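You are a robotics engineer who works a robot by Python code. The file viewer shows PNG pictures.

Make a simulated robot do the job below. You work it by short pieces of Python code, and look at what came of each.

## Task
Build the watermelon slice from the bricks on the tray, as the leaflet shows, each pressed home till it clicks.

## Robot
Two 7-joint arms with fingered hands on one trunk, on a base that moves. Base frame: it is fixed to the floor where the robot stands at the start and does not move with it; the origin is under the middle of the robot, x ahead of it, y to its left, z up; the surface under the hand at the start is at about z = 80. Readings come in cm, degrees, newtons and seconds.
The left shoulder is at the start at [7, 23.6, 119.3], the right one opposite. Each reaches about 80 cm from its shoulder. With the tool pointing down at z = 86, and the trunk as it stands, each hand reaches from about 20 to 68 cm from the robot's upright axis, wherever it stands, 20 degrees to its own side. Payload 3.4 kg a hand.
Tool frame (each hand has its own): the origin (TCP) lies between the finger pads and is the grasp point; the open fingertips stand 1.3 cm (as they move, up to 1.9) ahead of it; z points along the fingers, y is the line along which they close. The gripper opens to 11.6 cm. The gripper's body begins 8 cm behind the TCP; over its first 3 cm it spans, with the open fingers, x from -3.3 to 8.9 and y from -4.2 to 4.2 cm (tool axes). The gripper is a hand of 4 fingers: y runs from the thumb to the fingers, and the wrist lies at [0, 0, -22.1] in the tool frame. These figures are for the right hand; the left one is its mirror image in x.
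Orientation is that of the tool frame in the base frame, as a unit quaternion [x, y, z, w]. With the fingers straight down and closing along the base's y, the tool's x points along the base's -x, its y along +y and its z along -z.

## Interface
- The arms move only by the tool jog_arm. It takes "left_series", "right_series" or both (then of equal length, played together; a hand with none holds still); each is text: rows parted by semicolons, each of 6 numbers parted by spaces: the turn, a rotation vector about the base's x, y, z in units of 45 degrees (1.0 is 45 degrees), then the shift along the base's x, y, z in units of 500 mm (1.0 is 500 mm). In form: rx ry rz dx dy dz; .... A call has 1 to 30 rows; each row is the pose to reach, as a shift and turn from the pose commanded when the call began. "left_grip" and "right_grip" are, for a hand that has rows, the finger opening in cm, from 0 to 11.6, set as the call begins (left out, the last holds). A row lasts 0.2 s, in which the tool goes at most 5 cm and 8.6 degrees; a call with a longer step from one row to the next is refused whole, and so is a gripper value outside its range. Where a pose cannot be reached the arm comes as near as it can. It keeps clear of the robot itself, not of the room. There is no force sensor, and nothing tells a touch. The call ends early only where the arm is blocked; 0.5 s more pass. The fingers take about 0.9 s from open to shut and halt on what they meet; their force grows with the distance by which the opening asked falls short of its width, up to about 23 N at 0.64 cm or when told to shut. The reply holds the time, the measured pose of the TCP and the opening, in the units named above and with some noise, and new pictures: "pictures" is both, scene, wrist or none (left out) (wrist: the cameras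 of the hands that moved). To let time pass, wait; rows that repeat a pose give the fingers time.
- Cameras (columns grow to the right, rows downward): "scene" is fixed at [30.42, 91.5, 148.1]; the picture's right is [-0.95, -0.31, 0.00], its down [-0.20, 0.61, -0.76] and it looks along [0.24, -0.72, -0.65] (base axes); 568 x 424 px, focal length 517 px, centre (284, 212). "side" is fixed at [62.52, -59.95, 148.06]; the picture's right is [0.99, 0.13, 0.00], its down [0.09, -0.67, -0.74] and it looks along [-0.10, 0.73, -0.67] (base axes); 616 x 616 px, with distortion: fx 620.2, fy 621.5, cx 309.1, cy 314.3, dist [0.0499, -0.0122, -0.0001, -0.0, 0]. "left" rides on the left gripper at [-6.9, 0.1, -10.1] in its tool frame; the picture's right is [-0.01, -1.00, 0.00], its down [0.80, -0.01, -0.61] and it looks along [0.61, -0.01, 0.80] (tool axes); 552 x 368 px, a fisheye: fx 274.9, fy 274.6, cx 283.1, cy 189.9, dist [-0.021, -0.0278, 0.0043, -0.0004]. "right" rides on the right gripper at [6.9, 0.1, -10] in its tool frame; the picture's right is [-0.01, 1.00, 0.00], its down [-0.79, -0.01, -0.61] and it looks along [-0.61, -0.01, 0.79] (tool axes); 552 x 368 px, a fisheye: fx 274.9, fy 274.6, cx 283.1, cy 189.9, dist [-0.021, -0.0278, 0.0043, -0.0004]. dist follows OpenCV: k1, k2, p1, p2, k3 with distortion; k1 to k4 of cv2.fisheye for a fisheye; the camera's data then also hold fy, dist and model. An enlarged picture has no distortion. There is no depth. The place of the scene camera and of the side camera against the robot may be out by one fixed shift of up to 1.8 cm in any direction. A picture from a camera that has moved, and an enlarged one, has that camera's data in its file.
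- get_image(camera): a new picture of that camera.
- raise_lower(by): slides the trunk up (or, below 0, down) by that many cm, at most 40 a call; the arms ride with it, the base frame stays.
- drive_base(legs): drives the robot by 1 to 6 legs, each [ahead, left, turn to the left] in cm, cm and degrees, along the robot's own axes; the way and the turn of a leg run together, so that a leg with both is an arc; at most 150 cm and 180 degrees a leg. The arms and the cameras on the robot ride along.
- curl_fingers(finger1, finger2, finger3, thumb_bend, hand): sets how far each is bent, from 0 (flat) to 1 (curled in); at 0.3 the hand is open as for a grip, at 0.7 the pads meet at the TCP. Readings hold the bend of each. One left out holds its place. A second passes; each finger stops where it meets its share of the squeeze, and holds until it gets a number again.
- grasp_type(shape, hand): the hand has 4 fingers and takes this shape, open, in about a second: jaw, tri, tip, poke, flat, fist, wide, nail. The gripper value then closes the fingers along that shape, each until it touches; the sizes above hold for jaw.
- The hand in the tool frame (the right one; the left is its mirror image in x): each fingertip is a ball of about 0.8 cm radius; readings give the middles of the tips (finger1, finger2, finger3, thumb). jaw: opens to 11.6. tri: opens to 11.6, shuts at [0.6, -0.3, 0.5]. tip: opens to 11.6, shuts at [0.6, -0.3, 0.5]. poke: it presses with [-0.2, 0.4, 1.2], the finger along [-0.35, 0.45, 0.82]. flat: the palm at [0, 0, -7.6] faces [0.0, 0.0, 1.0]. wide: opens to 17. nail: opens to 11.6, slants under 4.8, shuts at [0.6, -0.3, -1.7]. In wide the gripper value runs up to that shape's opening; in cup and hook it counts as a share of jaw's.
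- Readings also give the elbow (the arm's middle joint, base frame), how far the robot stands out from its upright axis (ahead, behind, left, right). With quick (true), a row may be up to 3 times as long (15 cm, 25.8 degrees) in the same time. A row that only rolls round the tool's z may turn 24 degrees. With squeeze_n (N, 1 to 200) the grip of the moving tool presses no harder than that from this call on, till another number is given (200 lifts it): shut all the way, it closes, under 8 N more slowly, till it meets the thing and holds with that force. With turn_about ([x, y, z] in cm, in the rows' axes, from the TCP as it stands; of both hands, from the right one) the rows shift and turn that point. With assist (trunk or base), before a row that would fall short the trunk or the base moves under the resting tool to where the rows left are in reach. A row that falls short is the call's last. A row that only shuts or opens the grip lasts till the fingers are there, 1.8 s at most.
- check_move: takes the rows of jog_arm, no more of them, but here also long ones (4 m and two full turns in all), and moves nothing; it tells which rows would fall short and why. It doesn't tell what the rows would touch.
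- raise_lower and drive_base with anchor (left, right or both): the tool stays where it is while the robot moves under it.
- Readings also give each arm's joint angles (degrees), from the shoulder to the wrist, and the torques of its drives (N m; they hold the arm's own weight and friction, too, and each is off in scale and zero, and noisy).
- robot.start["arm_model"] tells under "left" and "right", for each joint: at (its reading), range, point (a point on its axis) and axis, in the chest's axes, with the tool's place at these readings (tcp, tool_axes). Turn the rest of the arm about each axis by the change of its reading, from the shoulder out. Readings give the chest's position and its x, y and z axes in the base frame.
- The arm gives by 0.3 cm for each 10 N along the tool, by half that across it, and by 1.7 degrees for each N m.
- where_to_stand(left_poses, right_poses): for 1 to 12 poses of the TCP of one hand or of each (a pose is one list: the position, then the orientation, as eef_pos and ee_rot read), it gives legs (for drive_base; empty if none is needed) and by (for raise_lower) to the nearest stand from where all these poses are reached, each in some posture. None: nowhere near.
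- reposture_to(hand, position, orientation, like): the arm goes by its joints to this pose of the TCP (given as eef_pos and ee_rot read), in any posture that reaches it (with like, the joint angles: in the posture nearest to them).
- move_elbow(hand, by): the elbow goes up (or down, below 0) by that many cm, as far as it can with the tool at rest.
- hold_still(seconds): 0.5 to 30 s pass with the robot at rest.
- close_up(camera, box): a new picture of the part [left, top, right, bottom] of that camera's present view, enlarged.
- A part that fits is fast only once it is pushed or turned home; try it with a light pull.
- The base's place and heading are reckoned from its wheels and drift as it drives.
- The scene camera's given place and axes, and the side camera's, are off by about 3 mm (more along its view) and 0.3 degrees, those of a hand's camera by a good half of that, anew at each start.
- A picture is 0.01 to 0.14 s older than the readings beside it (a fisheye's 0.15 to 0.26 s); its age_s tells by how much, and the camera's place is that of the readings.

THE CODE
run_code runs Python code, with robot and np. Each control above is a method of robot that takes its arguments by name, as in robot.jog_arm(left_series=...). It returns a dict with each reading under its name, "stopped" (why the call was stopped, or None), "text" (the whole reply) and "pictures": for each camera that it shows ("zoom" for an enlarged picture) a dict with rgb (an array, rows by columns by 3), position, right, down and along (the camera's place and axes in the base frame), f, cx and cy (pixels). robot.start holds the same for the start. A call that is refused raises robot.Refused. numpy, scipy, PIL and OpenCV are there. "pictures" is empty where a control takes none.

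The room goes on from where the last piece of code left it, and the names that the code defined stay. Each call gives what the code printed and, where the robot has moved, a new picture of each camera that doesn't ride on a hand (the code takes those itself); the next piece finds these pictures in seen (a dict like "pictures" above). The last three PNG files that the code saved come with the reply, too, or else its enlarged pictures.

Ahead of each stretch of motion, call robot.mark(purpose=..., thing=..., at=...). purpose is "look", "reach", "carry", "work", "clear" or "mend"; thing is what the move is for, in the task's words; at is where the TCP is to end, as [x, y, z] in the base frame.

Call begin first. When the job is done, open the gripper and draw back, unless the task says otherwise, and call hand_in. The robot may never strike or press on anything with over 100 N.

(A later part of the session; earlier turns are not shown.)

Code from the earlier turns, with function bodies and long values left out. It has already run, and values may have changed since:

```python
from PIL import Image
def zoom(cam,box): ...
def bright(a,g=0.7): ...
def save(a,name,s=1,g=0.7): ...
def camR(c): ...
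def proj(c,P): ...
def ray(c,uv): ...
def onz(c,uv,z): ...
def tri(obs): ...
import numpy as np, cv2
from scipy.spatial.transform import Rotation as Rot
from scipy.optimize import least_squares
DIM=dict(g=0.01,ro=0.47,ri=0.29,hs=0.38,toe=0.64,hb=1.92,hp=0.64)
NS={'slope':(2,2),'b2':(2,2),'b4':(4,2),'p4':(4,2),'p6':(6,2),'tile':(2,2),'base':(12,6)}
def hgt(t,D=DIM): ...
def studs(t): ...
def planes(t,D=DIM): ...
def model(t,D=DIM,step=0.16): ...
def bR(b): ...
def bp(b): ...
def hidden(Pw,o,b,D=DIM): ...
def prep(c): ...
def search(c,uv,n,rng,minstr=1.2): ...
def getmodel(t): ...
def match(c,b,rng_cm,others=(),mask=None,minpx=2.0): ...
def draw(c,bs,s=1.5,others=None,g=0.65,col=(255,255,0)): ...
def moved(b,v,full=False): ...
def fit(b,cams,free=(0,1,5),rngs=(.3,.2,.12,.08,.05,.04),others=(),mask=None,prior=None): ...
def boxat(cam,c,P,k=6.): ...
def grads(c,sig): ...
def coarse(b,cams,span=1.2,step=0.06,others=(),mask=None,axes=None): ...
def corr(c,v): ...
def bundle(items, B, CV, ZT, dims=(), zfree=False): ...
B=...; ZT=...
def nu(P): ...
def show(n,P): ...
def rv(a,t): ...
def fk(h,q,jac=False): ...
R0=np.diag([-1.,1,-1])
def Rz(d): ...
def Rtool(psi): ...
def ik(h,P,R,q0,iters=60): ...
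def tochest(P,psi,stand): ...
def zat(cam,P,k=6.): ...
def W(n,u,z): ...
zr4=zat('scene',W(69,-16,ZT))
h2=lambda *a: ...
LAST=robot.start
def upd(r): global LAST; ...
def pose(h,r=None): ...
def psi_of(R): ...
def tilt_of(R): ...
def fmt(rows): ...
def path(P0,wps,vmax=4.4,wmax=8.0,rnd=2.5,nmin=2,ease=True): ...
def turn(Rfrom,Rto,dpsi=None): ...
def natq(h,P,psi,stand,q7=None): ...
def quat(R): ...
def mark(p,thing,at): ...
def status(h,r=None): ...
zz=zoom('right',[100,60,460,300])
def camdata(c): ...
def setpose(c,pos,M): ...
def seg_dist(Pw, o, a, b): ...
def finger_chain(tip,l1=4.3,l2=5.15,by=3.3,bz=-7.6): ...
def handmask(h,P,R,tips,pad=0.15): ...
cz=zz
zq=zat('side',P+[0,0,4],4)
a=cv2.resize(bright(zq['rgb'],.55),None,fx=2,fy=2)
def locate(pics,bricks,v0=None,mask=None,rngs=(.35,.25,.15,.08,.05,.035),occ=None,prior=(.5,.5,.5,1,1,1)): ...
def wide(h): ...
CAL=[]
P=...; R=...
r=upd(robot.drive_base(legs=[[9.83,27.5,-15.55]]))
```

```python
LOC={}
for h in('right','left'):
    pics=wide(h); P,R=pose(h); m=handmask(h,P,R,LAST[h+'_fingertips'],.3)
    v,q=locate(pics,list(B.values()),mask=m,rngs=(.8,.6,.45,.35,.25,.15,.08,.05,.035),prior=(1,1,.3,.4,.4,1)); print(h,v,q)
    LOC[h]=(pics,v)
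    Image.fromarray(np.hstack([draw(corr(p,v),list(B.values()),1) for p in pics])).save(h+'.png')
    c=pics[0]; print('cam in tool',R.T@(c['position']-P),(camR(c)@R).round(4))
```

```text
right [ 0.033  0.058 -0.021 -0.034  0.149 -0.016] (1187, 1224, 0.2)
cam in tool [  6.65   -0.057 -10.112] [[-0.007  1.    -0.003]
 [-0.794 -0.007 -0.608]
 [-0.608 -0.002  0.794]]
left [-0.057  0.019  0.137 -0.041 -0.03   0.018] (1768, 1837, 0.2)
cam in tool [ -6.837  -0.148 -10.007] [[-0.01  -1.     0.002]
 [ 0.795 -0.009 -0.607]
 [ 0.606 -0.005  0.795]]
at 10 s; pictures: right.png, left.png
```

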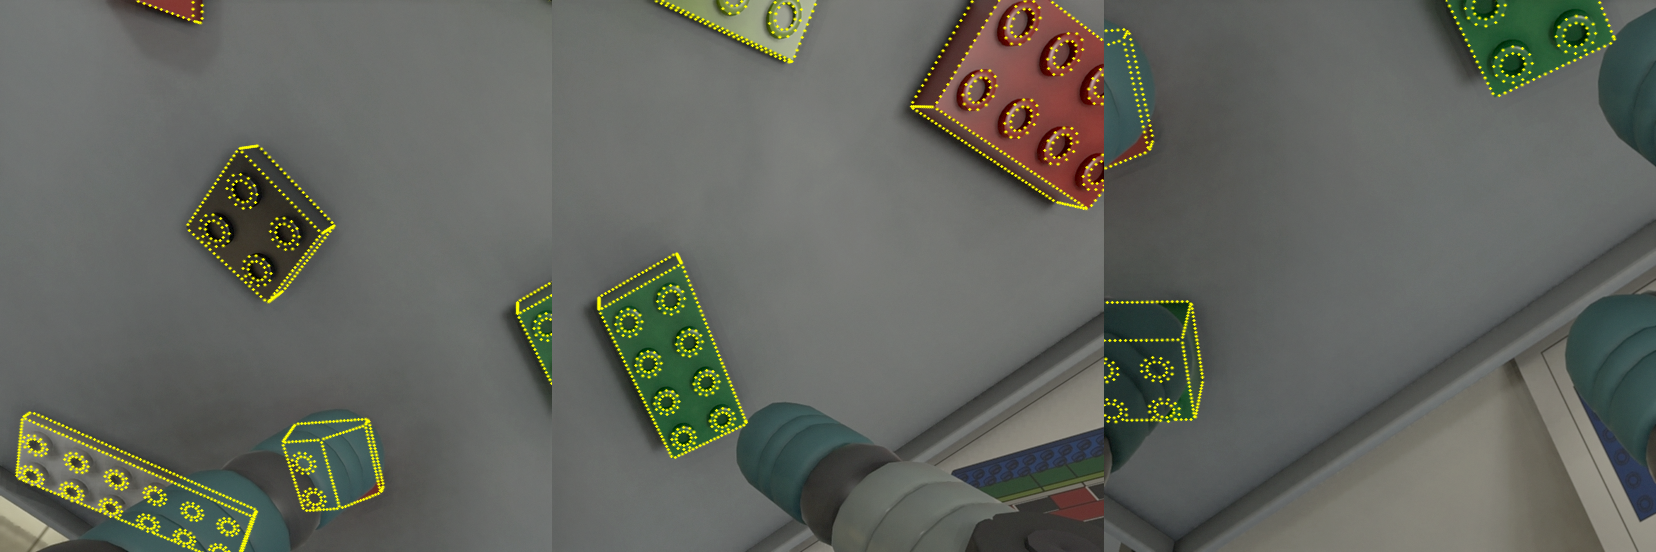

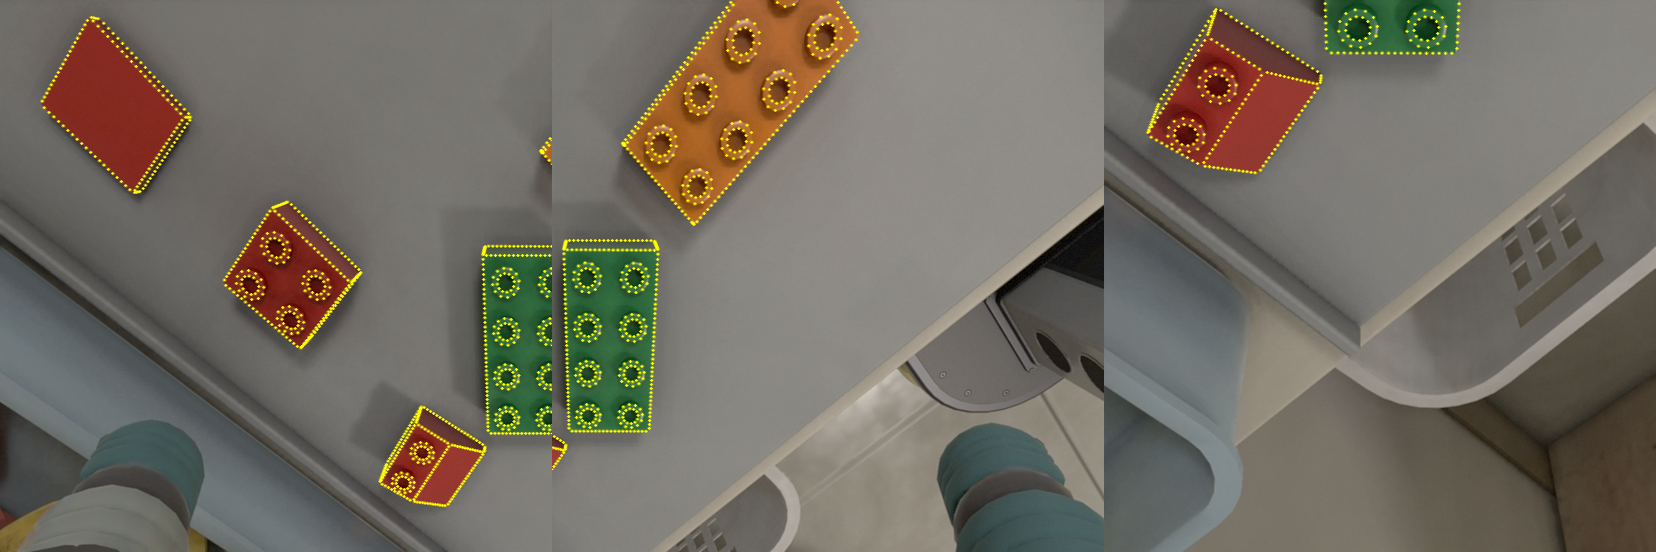

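```python
def orth(M):
    u,s,vt=np.linalg.svd(np.array(M,float)); return u@vt
MR={'right':orth([[-0.009,1,-0.0017],[-0.7943,-0.008,-0.607],[-0.607,-0.0043,0.7943]]),'left':orth([[-0.0087,-1,0.001],[0.795,-0.0073,-0.6067],[0.6063,-0.005,0.795]])}
MP={'right':np.array([6.9,0.1,-10.]),'left':np.array([-6.9,0.1,-10.1])}
def intool(h,c,mp=None): return setpose(c,MP[h] if mp is None else mp,MR[h])
def tipfit(h,tips,name):
    c0=setpose(camdata(robot.start['pictures'][h]),MP[h],MR[h]); zs_=[]
    for t in tips:
        u=proj(c0,t)[0]; z=zoom(h,[u[0]-40,u[1]-40,u[0]+40,u[1]+40]); prep(z); zs_.append(z)
    def circ(t,o,r):
        k=finger_chain(t)[1]; d=np.array(t)-o; L=np.linalg.norm(d); d/=L; a=np.array(t)-k; a-=d*(a@d); a/=np.linalg.norm(a); b=np.cross(d,a)
        th=np.radians(np.linspace(-75,75,31)); return np.array(t)-d*r*r/L+r*np.sqrt(1-(r/L)**2)*(np.cos(th)[:,None]*a+np.sin(th)[:,None]*b)
    x=np.r_[MP[h],.8]
    for rg in(35,25,15,8,5):
        ms=[]
        for t,z in zip(tips,zs_):
            c=intool(h,z,x[:3]); uv=proj(c,circ(t,x[:3],x[3])); n=uv-proj(c,t); n/=np.linalg.norm(n,axis=1,keepdims=True)
            off,st=search(z,uv,n,rg); ms.append((uv+n*off[:,None],n,st>0))
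        f=lambda y: np.concatenate([(((proj(intool(h,z,y[:3]),circ(t,y[:3],y[3]))-q)*n).sum(1))*ok for t,z,(q,n,ok) in zip(tips,zs_,ms)])
        r=least_squares(f,x,loss='cauchy',f_scale=3); x=r.x
    print(h,x,np.median(abs(r.fun)))
    ims=[]
    for t,z in zip(tips,zs_):
        a=bright(z['rgb']).copy()
        for u in proj(intool(h,z,x[:3]),circ(t,x[:3],x[3])): cv2.circle(a,(int(u[0]),int(u[1])),1,(255,255,0),-1)
        ims.append(a)
    Image.fromarray(np.vstack([np.hstack(ims[:2]),np.hstack(ims[2:])])).save(name); return x
xr=tipfit('right',LAST['right_fingertips'],'a.png'); xl=tipfit('left',LAST['left_fingertips'],'b.png')
```

```text
right [  6.714   0.022 -10.165   0.751] 1.024629954430387
left [-6.872  0.156 -9.923  0.746] 0.692895222527733
at 10 s; pictures: a.png, b.png
```

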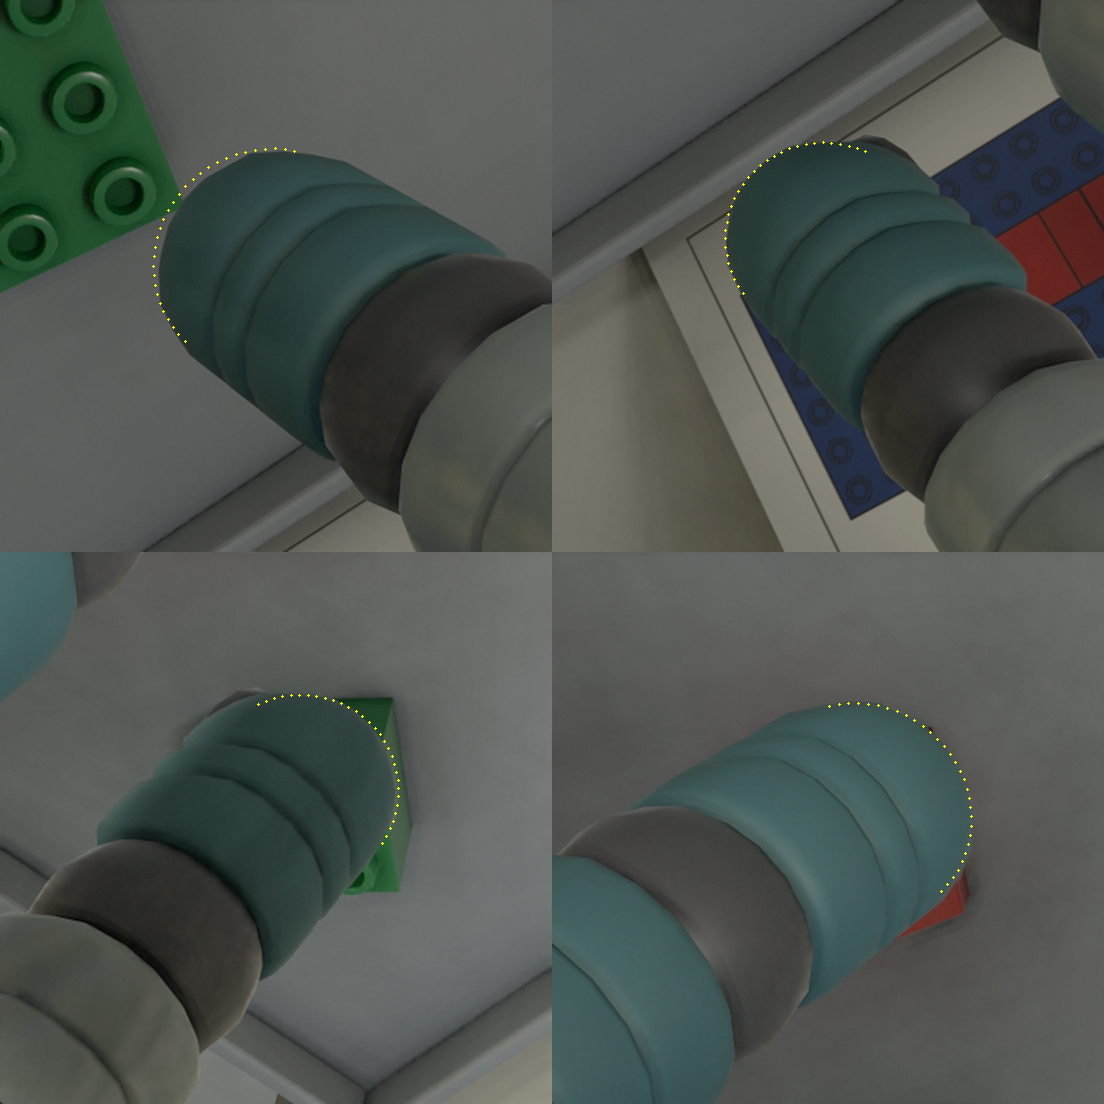

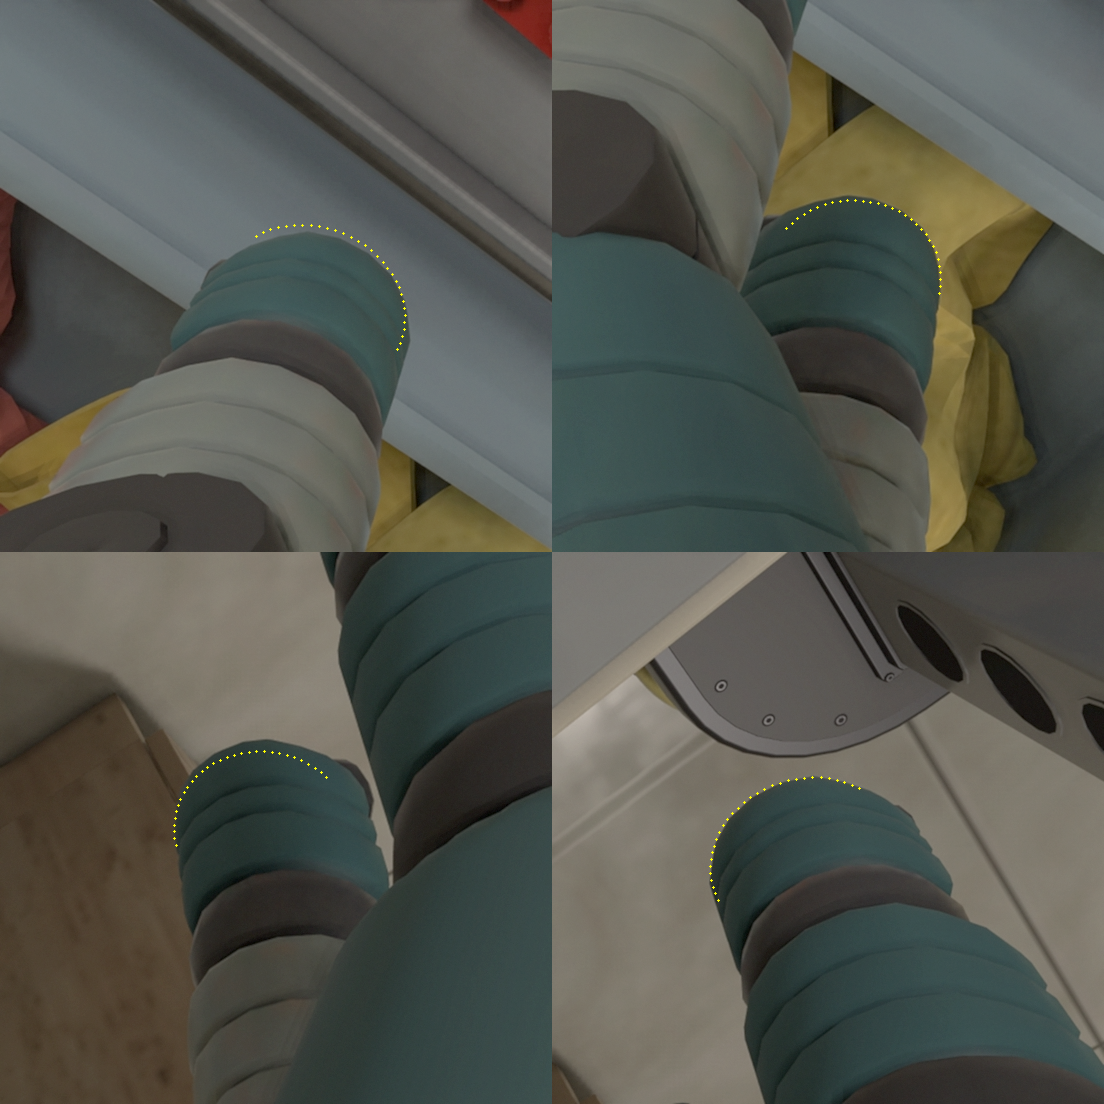

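```python
MP={'right':np.array([6.76,0.03,-10.1]),'left':np.array([-6.87,0.13,-10.0])}
print('back rim',nu(onz(zr4,h2(648,405),ZT)[0]),nu(onz(zr4,h2(66,845),ZT)[0]))
def toolof(h,c):
    R=camR(c).T@MR[h]; return np.array(c['position'])-R@MP[h],R
def getcam(h):
    r=robot.get_image(camera=h); upd(r); return r['pictures'][h]
VT={'right':np.zeros(6),'left':np.zeros(6)}   # mount correction, in tool axes
def vworld(h,R): return np.r_[R@VT[h][:3],R@VT[h][3:]]
for h in VT:
    R=toolof(h,LOC[h][0][0])[1]; v=LOC[h][1]; VT[h]=np.r_[R.T@v[:3],R.T@v[3:]]*.7
def tool(h):
    c=getcam(h); R=toolof(h,c)[1]; return toolof(h,corr(c,vworld(h,R)))
def boxdist(p,b):
    q=(p-bp(b))@bR(b); nx,ny=NS[b['t']]; hh=hgt(b['t'],DIM)+(.42 if b['t']!='tile' else 0)
    return np.linalg.norm(np.maximum(np.abs(q-[0,0,hh/2])-[nx*.8,ny*.8,hh/2],0))
def clearance(P,R,w,skip=(),wfree=None,px=None):
    out=[]
    for x in(1.9,-1.9):
        ww=w if (wfree is None or x==px) else wfree
        for s in(1,-1):
            b_,k,t=[P+R@p for p in finger_chain([x,s*(ww/2+.8),.5])]
            for p,rad in((t,.85),((t+k)/2,1.0),(k,1.15)):
                q=nu(p)
                for n,b in B.items():
                    if n not in skip: out.append((round(boxdist(p,b)-rad,2),n))
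                dz=max(0,q[2]-ZT-1.2)
                out+=[(round(np.hypot(max(q[1]+17.4,0),dz)-rad,2),'rimR'),(round(np.hypot(max(73.7-q[1],0),dz)-rad,2),'rimL'),(round(np.hypot(max(68.2-q[0],0),max(0,q[2]-ZT-1.5))-rad,2),'rimB'),
                      (round(np.hypot(max(74.9-q[1],0),max(0,q[2]-87.7))-rad,2),'bin')]
    o={}
    for d,n in sorted(out): o.setdefault(n,float(d))
    return list(o.items())[:3]
def go(h,wps,Rt=None,grip=None,dpsi=None,frac=None,cur=None,check=False,**kw):
    """wps: positions; the turn to Rt is spread over them by frac."""
    P,R=cur or tool(h); w=np.zeros(3) if Rt is None else turn(R,Rt,dpsi)
    frac=frac or [1]*len(wps)
    pk={k:kw.pop(k) for k in('vmax','wmax','rnd','nmin','ease') if k in kw}
    rows=path(P,[(p,w*f) for p,f in zip(wps,frac)],**pk)
    if check:
        t=robot.check_move(**{h+'_series':fmt(rows)})['text']
        if 'every row is in reach' not in t: print(t); raise RuntimeError('reach')
    a={h+'_series':fmt(rows)}
    if grip is not None: a[h+'_grip']=grip
    r=upd(robot.jog_arm(**a,**kw)); P2,R2=tool(h)
    print('%s %d rows t=%.1f err'%(h,len(rows),r['time_s']),(P2-np.array(wps[-1])).round(2),turn(Rt if Rt is not None else R,R2).round(2),'w',r[h+'_gripper_width'])
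    return P2,R2
def shot(h,P,k=4.):
    c=getcam(h); R=toolof(h,c)[1]; v=vworld(h,R); u=proj(corr(c,v),P)[0]; s=276/k
    u[0]=np.clip(u[0],s,552-s); u[1]=np.clip(u[1],min(s,184),max(368-s,184))
    z=zoom(h,[u[0]-s,max(u[1]-s,0),u[0]+s,min(u[1]+s,368)]); prep(z); return corr(z,v)
def grasp_pose(n,psi,px,hz,bx=0.):
    b=B[n]; R=Rtool(psi); c=bp(b)+bR(b)@[bx,0,0]+[0,0,hz]; return c-R@np.array([px,0,.5]),R
Pg,Rg=grasp_pose('g2',B['g2']['yaw']-90,1.9,1.5); print(Pg,clearance(Pg,Rg,4.8,skip=['g2']))
mark('reach','green 2x2 brick',Pg)
P,R=go('right',[Pg+[0,0,5],Pg],Rg,check=True)
status('right')
z=shot('right',bp(B['g2'])+[0,0,1]); m=handmask('right',P,R,LAST['right_fingertips'])
b=fit(B['g2'],[z],mask=m,free=(0,1,2,5)); print(b,'in tool',R.T@(bp(b)-P))
Image.fromarray(draw(z,[b],2)).save('a.png')
```

```text
back rim [ 67.945 -17.813  80.958] [68.169  5.375 80.958]
[ 56.974 -28.935  82.958] [('rimR', 0.33), ('rimB', 1.16), ('w6', 3.61)]
right 7 rows t=11.4 err [-0.19 -0.04 -0.12] [-0.1   0.08 -0.3 ] w 4.72
right t 11.4 P [ 56.87 -29.14  82.74] psi -57.39 tilt [ 0.1  -0.06] w 4.72 q [73.1, 46.4, -87.7, 52.3, 86.9, -74.8, -42.6] 
   tq [9.0, 2.26, 1.99, 0.31, -0.2, 0.21, 0.16] tips [[1.9, 3.08, 0.52], [-1.88, 3.11, 0.46], [-1.88, -3.2, 0.43], [1.88, -3.21, 0.46]]
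{'t': 'b2', 'x': np.float64(55.733864993975054), 'y': np.float64(-27.25839716647649), 'yaw': np.float64(33.011801934295384), 'z': np.float64(80.89850892861566), 'q': [(205, 220)]} in tool [2.012 0.05  1.94 ]
at 11 s; pictures: scene, side, a.png
```

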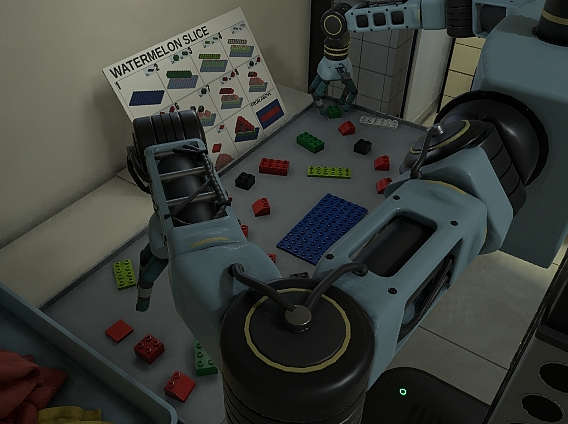

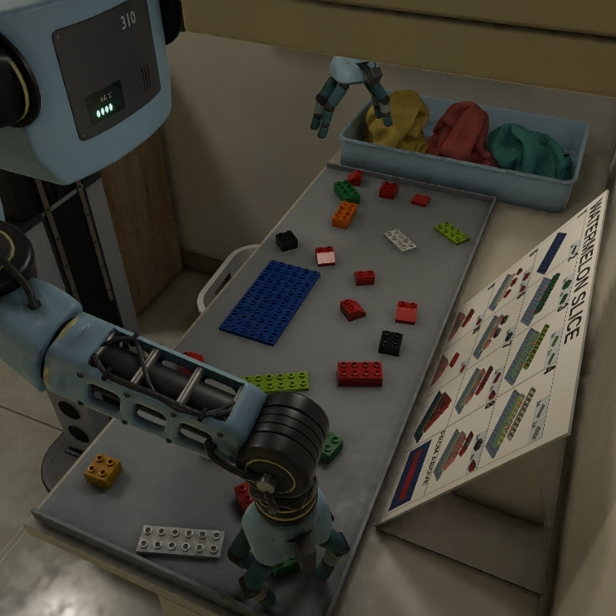

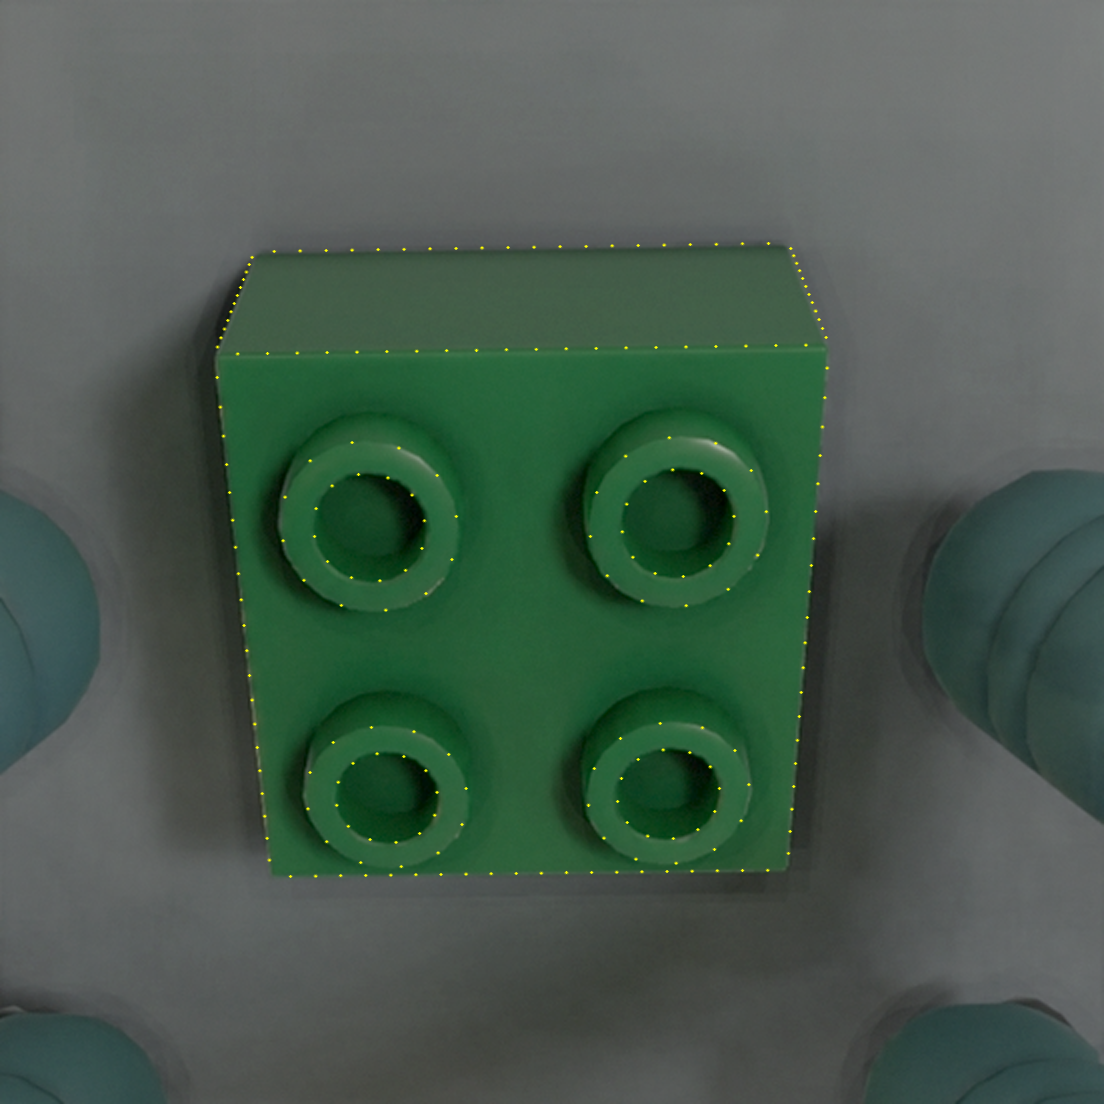

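```python
def btool(b,P,R):
    p=R.T@(bp(b)-P); Rb=R.T@bR(b); return dict(t=b['t'],x=p[0],y=p[1],z=p[2],R=Rb,yaw=0.)
def bworld(b,P,R):
    p=P+R@bp(b); Rb=R@bR(b); return dict(t=b['t'],x=p[0],y=p[1],z=p[2],R=Rb,yaw=np.degrees(np.arctan2(Rb[1,0],Rb[0,0])))
def tshot(h,p,k=4.):
    """enlarged hand picture about the tool point p, with its camera given in tool axes"""
    c=setpose(camdata(robot.start['pictures'][h]),MP[h],MR[h]); u=proj(c,p)[0]; s=276/k
    u[0]=np.clip(u[0],s,552-s); u[1]=np.clip(u[1],min(s,184),max(368-s,184))
    z=zoom(h,[u[0]-s,max(u[1]-s,0),u[0]+s,min(u[1]+s,368)]); prep(z); return intool(h,z)
def tmask(h,pad=.12): return handmask(h,np.zeros(3),np.eye(3),LAST[h+'_fingertips'],pad)
def ang(bt):
    """turn of a held brick from the square pose, about the tool axes, deg"""
    Rb=bR(bt); best=None
    for k in range(4):
        w=np.degrees(Rot.from_matrix(Rb@(R0@Rz(90*k)).T).as_rotvec())
        if best is None or np.linalg.norm(w)<np.linalg.norm(best): best=w
    return best
def inhand(h,bt,k=None,name=None,rngs=(.25,.15,.1,.06,.04,.03),others=()):
    k=k or {2:4.,4:2.6,6:2.}[NS[bt['t']][0]]
    z=tshot(h,bp(bt)+bR(bt)@[0,0,1.],k); b=fit(bt,[z],free=range(6),mask=tmask(h),rngs=rngs,others=others,prior=(.5,.5,.5,5,5,5))
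    print(' held',bp(b),ang(b).round(2),b['q'])
    if name: Image.fromarray(draw(z,[b],1.5)).save(name)
    return b,z
bt=btool(b,P,R); bt0,z0=inhand('right',bt)
EST={'right':(P+bp(B['g2'])-bp(b),R),'left':tool('left')}
r=upd(robot.curl_fingers(hand='right',finger1=0.7,thumb_bend=0.7)); status('right'); print(r['right_bend'])
bt,z1=inhand('right',bt0,name='a.png')
```

```text
held [1.998 0.054 1.946] [-0.21 -0.33 -0.43] [(217, 220)]
right t 12.5 P [ 57.03 -29.1   82.85] psi -57.39 tilt [-0.01 -0.26] w 2.21 q [73.2, 46.5, -87.7, 52.4, 86.9, -74.8, -42.6] 
   tq [8.46, 1.03, 2.22, 0.65, -0.15, 0.28, 0.15] tips [[2.01, 2.4, 0.81], [-1.88, 3.11, 0.46], [-1.88, -3.2, 0.43], [1.93, -1.26, 0.56]]
[0.58, 0.54, 0.53, 0.69]
 held [1.991 0.165 1.896] [ 1.19 -0.24 -0.28] [(91, 203)]
at 13 s; pictures: scene, side, a.png
```

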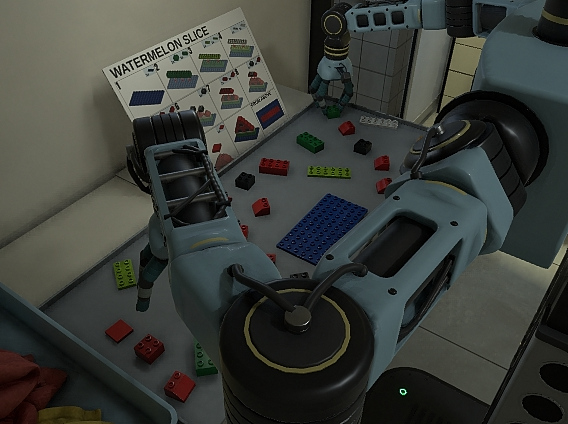

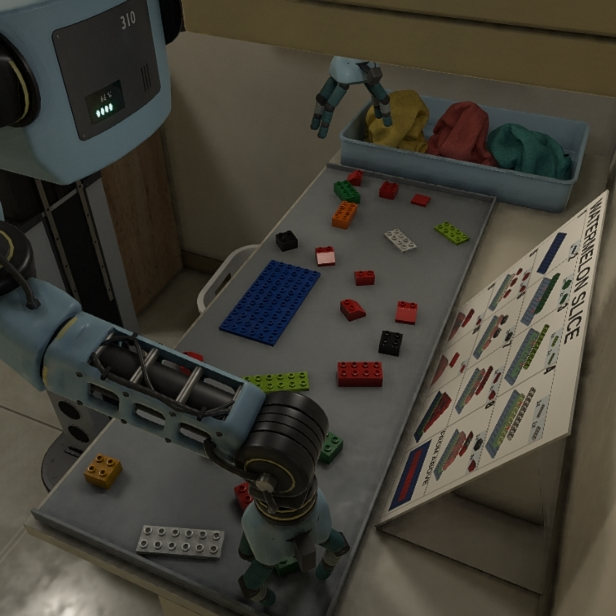

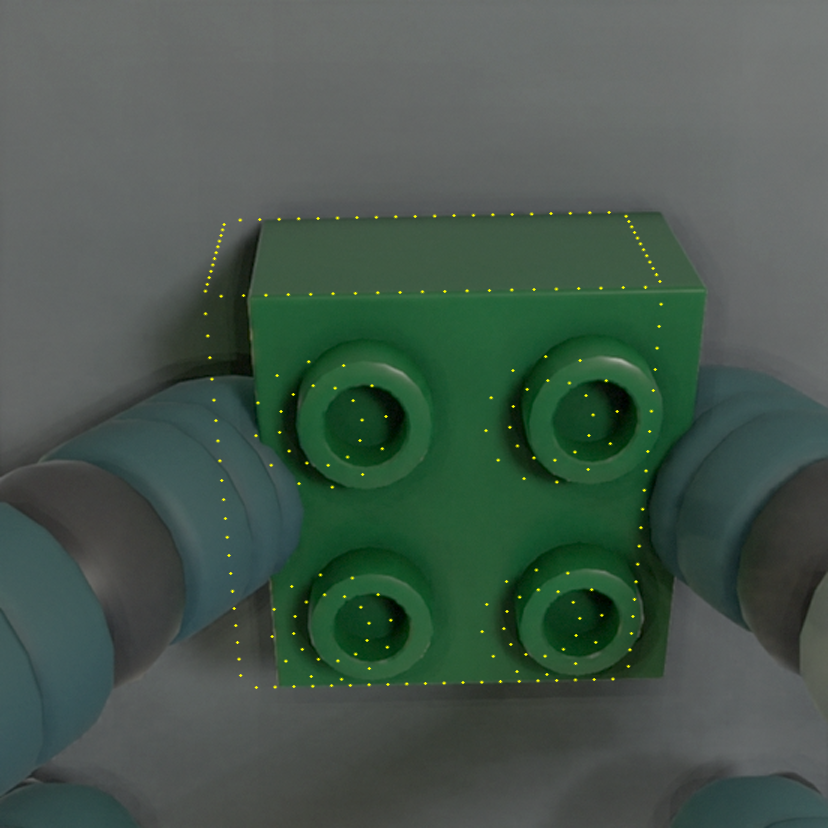

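```python
def inhand(h,bt,k=None,name=None,rngs=(.15,.1,.06,.04,.03),others=(),span=.5):
    k=k or {2:4.,4:2.6,6:2.}[NS[bt['t']][0]]
    z=tshot(h,bp(bt)+bR(bt)@[0,0,1.],k); m=tmask(h)
    if span: bt=coarse(bt,[z],span=span,step=.05,mask=m,others=others)
    b=fit(bt,[z],free=range(6),mask=m,rngs=rngs,others=others,prior=(.5,.5,.5,5,5,5))
    print(' held',bp(b),ang(b).round(2),b['q'])
    if name: Image.fromarray(draw(z,[b],1.5)).save(name)
    return b,z
bt,z1=inhand('right',bt0,span=.8)
mark('mend','green 2x2 brick',Pg)
r=upd(robot.curl_fingers(hand='right',finger1=0.615,thumb_bend=0.615)); status('right'); print(r['right_bend'])
bt,z1=inhand('right',bt,name='a.png',span=.8)
```

```text
held [1.993 0.449 1.899] [ 1.68 -0.1  -0.08] [(195, 199)]
right t 13.7 P [ 57.03 -29.1   82.86] psi -57.39 tilt [-0.06 -0.1 ] w 2.97 q [73.2, 46.5, -87.7, 52.5, 86.8, -74.8, -42.6] 
   tq [8.17, 1.83, 2.23, -0.43, -0.08, 0.19, 0.1] tips [[1.97, 2.2, 0.48], [-1.88, 3.11, 0.46], [-1.88, -3.2, 0.43], [1.92, -2.3, 0.54]]
[0.6, 0.54, 0.53, 0.6]
 held [ 1.982 -0.068  1.88 ] [-0.02 -0.07 -0.16] [(207, 208)]
at 14 s; pictures: scene, side, a.png
```

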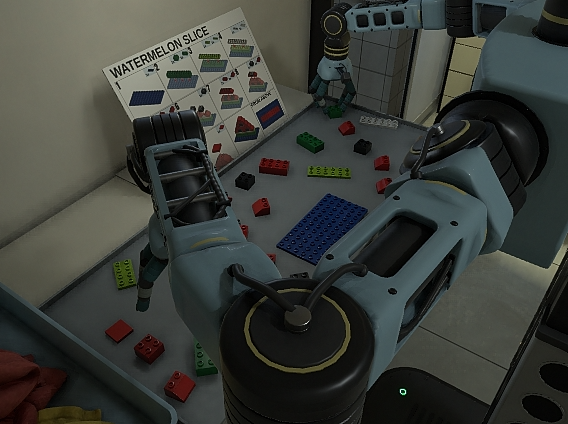

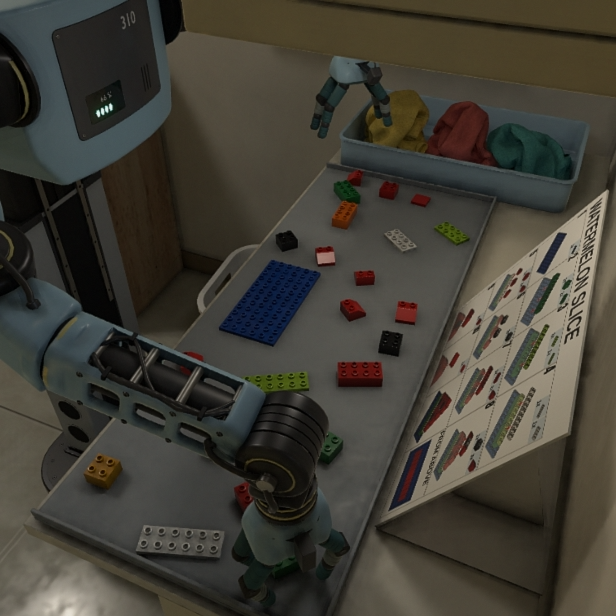

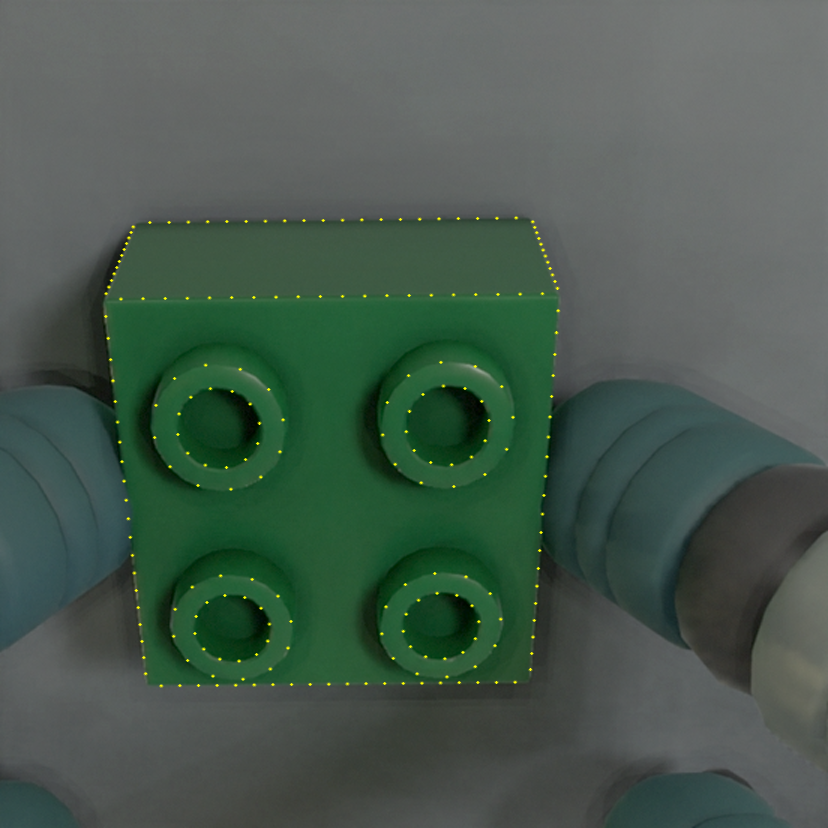

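```python
def camat(h,c,P,R): return setpose(c,P+R@MP[h],MR[h]@R.T)
def go(h,wps,Rt=None,grip=None,dpsi=None,frac=None,check=False,**kw):
    P,R=EST[h]; Rt=R if Rt is None else Rt; w=turn(R,Rt,dpsi)
    frac=frac or [1]*len(wps)
    pk={k:kw.pop(k) for k in('vmax','wmax','rnd','nmin','ease') if k in kw}
    rows=path(P,[(p,w*f) for p,f in zip(wps,frac)],**pk)
    if check:
        t=robot.check_move(**{h+'_series':fmt(rows)})['text']
        if 'every row is in reach' not in t: print(t); raise RuntimeError('reach')
    a={h+'_series':fmt(rows)}
    if grip is not None: a[h+'_grip']=grip
    r=upd(robot.jog_arm(**a,**kw)); EST[h]=(np.array(wps[-1],float),Rt); P2,R2=pose(h)
    print('%s %d rows t=%.1f read-est'%(h,len(rows),r['time_s']),(P2-EST[h][0]).round(2),turn(Rt,R2).round(2),'w',r[h+'_gripper_width'])
    if r.get('stopped'): print(r['text'])
    return EST[h]
PL_=[]   # placed bricks
def slot(t,u,z,flip=False):
    bs=B['base']; p=bp(bs)+bR(bs)@[u,0,z]; return dict(t=t,x=p[0],y=p[1],z=p[2],yaw=bs['yaw']+(180 if flip else 0))
def tool_for(bt,tg,psi):
    """tool pose that puts the held brick bt on tg, with the tool's yaw nearest psi"""
    best=None
    for k in ([0] if tg['t']=='slope' else [0,2] if NS[tg['t']][0]>2 else range(4)):
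        R=bR(tg)@Rz(90*k)@bR(bt).T; d=abs((psi_of(R)-psi+180)%360-180)
        if best is None or d<best[0]: best=(d,bp(tg)-R@bp(bt),R)
    assert best[0]<20,best
    return best[1],best[2]
def see(h,bt=None,name=None,rngs=(.3,.2,.12,.07,.05,.035),bricks=None,boxes=None,at=None):
    """true tool pose from the hand camera's view of the build"""
    P,R=at or EST[h]; bricks=bricks or [B['base']]+PL_
    pics=[camat(h,zoom(h,b),P,R) for b in (boxes or ([195,20,371,196],[195,120,371,296]))]
    occ=list(bricks)+([bworld(bt,P,R)] if bt else [])
    v,q=locate(pics,bricks,mask=handmask(h,P,R,LAST[h+'_fingertips'],.3),occ=occ,rngs=rngs)
    P2,R2=toolof(h,corr(pics[0],v)); print(' seen-est',(P2-EST[h][0]).round(3),turn(EST[h][1],R2).round(2),q)
    if name:
        bs=list(bricks)+([bworld(bt,P2,R2)] if bt else [])
        Image.fromarray(np.hstack([draw(corr(p,v),bs,1.4) for p in pics])).save(name)
    return P2,R2
def rel(b,tg):
    """held brick against its slot: along, across, up; turns about these"""
    Rt=bR(B['base']); best=min((np.degrees(Rot.from_matrix(bR(b)@(bR(tg)@Rz(90*k)).T).as_rotvec()) for k in range(4)),key=np.linalg.norm)
    return (Rt.T@(bp(b)-bp(tg))).round(3),(Rt.T@best).round(2)
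HP=0.62
tg=slot('b2',0,HP); Pt,Rt=tool_for(bt,tg,-105.55); P,R=EST['right']
mark('carry','green 2x2 brick',Pt)
go('right',[P+[0,0,5],Pt+[0,0,5.5],Pt+[0,0,1.2]],Rt,frac=[0,1,1],check=True)
status('right')
bt,z=inhand('right',bt,name='a.png',span=.2)
P,R=see('right',bt,name='b.png'); print(rel(bworld(bt,P,R),tg))
```

```text
right 14 rows t=17.7 read-est [ 0.06  0.12 -0.02] [-0.11 -0.32  0.28] w 2.73
right t 17.7 P [46.44 14.63 84.64] psi -105.44 tilt [-0.04 -0.32] w 2.73 q [69.5, 24.7, -93.6, 113.0, 67.6, -86.1, 89.0] 
   tq [7.32, -0.42, 3.33, 2.21, -0.1, 0.11, 0.16] tips [[1.88, 2.03, 0.5], [-1.88, 3.11, 0.46], [-1.88, -3.2, 0.43], [1.94, -2.07, 0.47]]
 held [1.84  0.019 1.966] [ 2.43  0.14 -0.27] [(75, 201)]
 seen-est [-0.175  0.105  0.018] [ 0.09 -0.24  0.28] (948, 955, 0.23)
(array([-0.082,  0.112,  1.137]), array([ 2.24, -0.36,  0.39]))
at 18 s; pictures: scene, side, a.png, b.png
```

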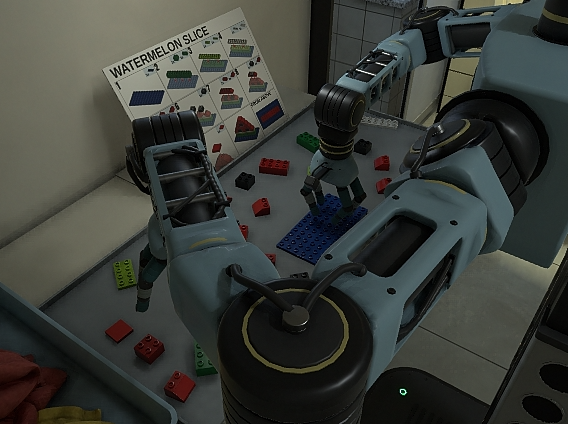

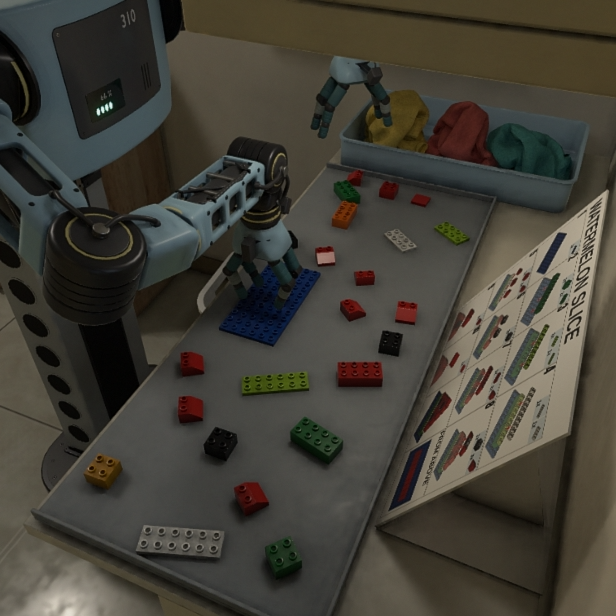

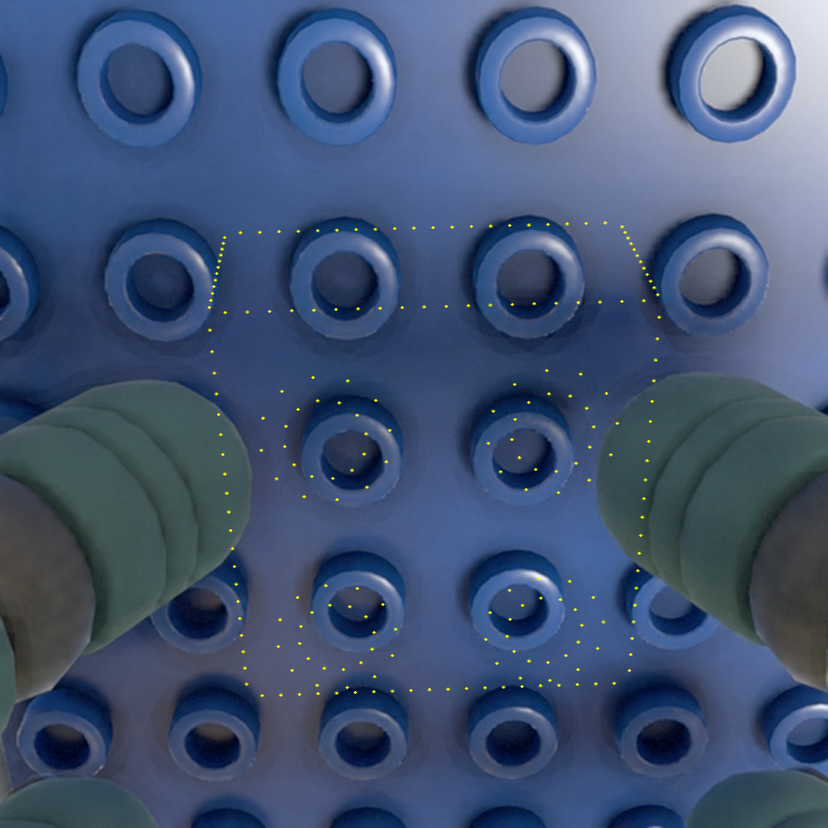

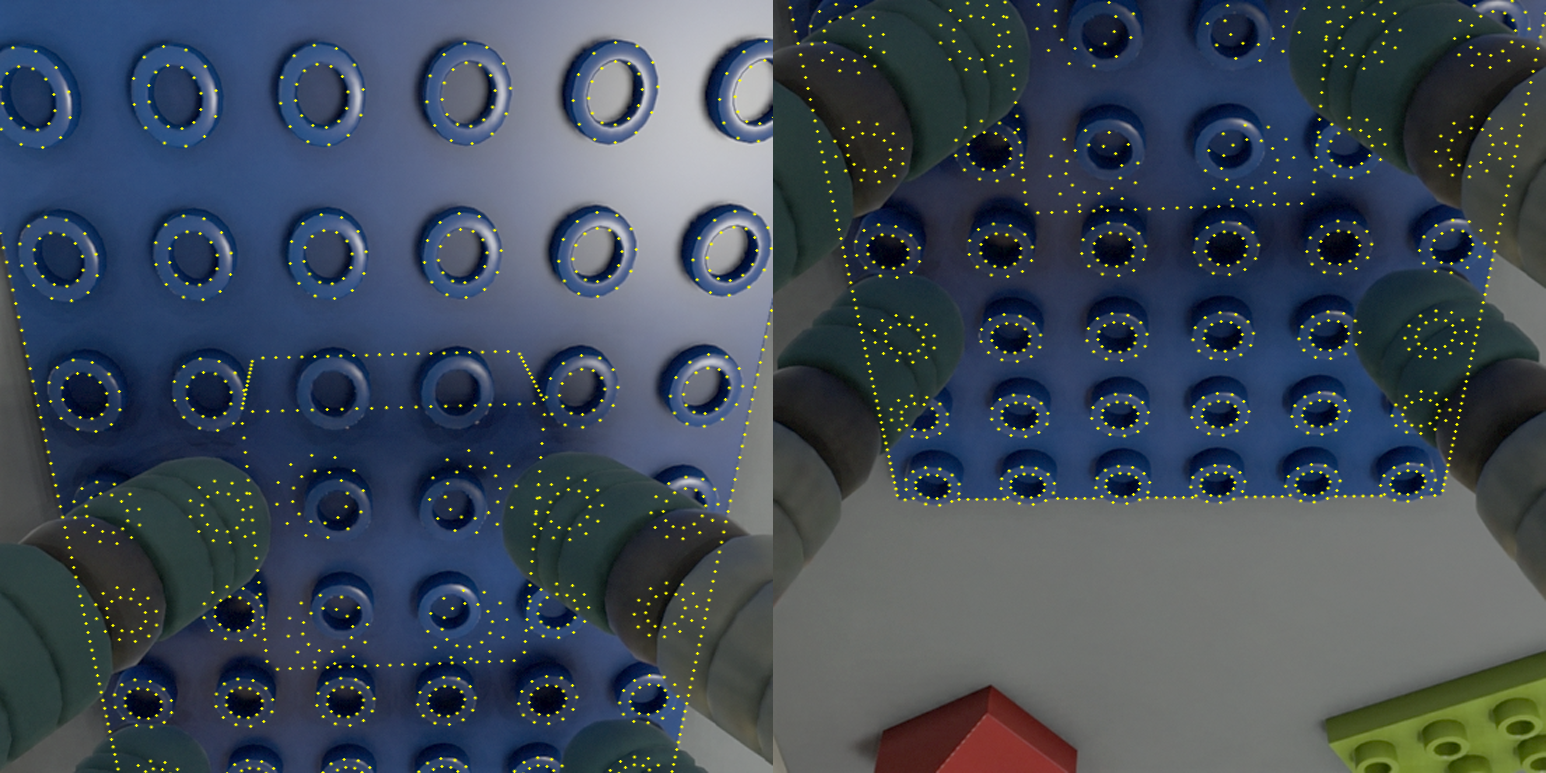

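```python
EST['right']=(P,R)
save(zoom('side',[0,216,400,616])['rgb'],'a.png',2,.55)
save(zoom('scene',[200,60,480,270])['rgb'],'b.png',2,.55)
cr=getcam('right'); cl=getcam('left')
save(np.vstack([cr['rgb'],cl['rgb']]),'c.png',2,.8)
```

```text
at 18 s; pictures: a.png, b.png, c.png
```

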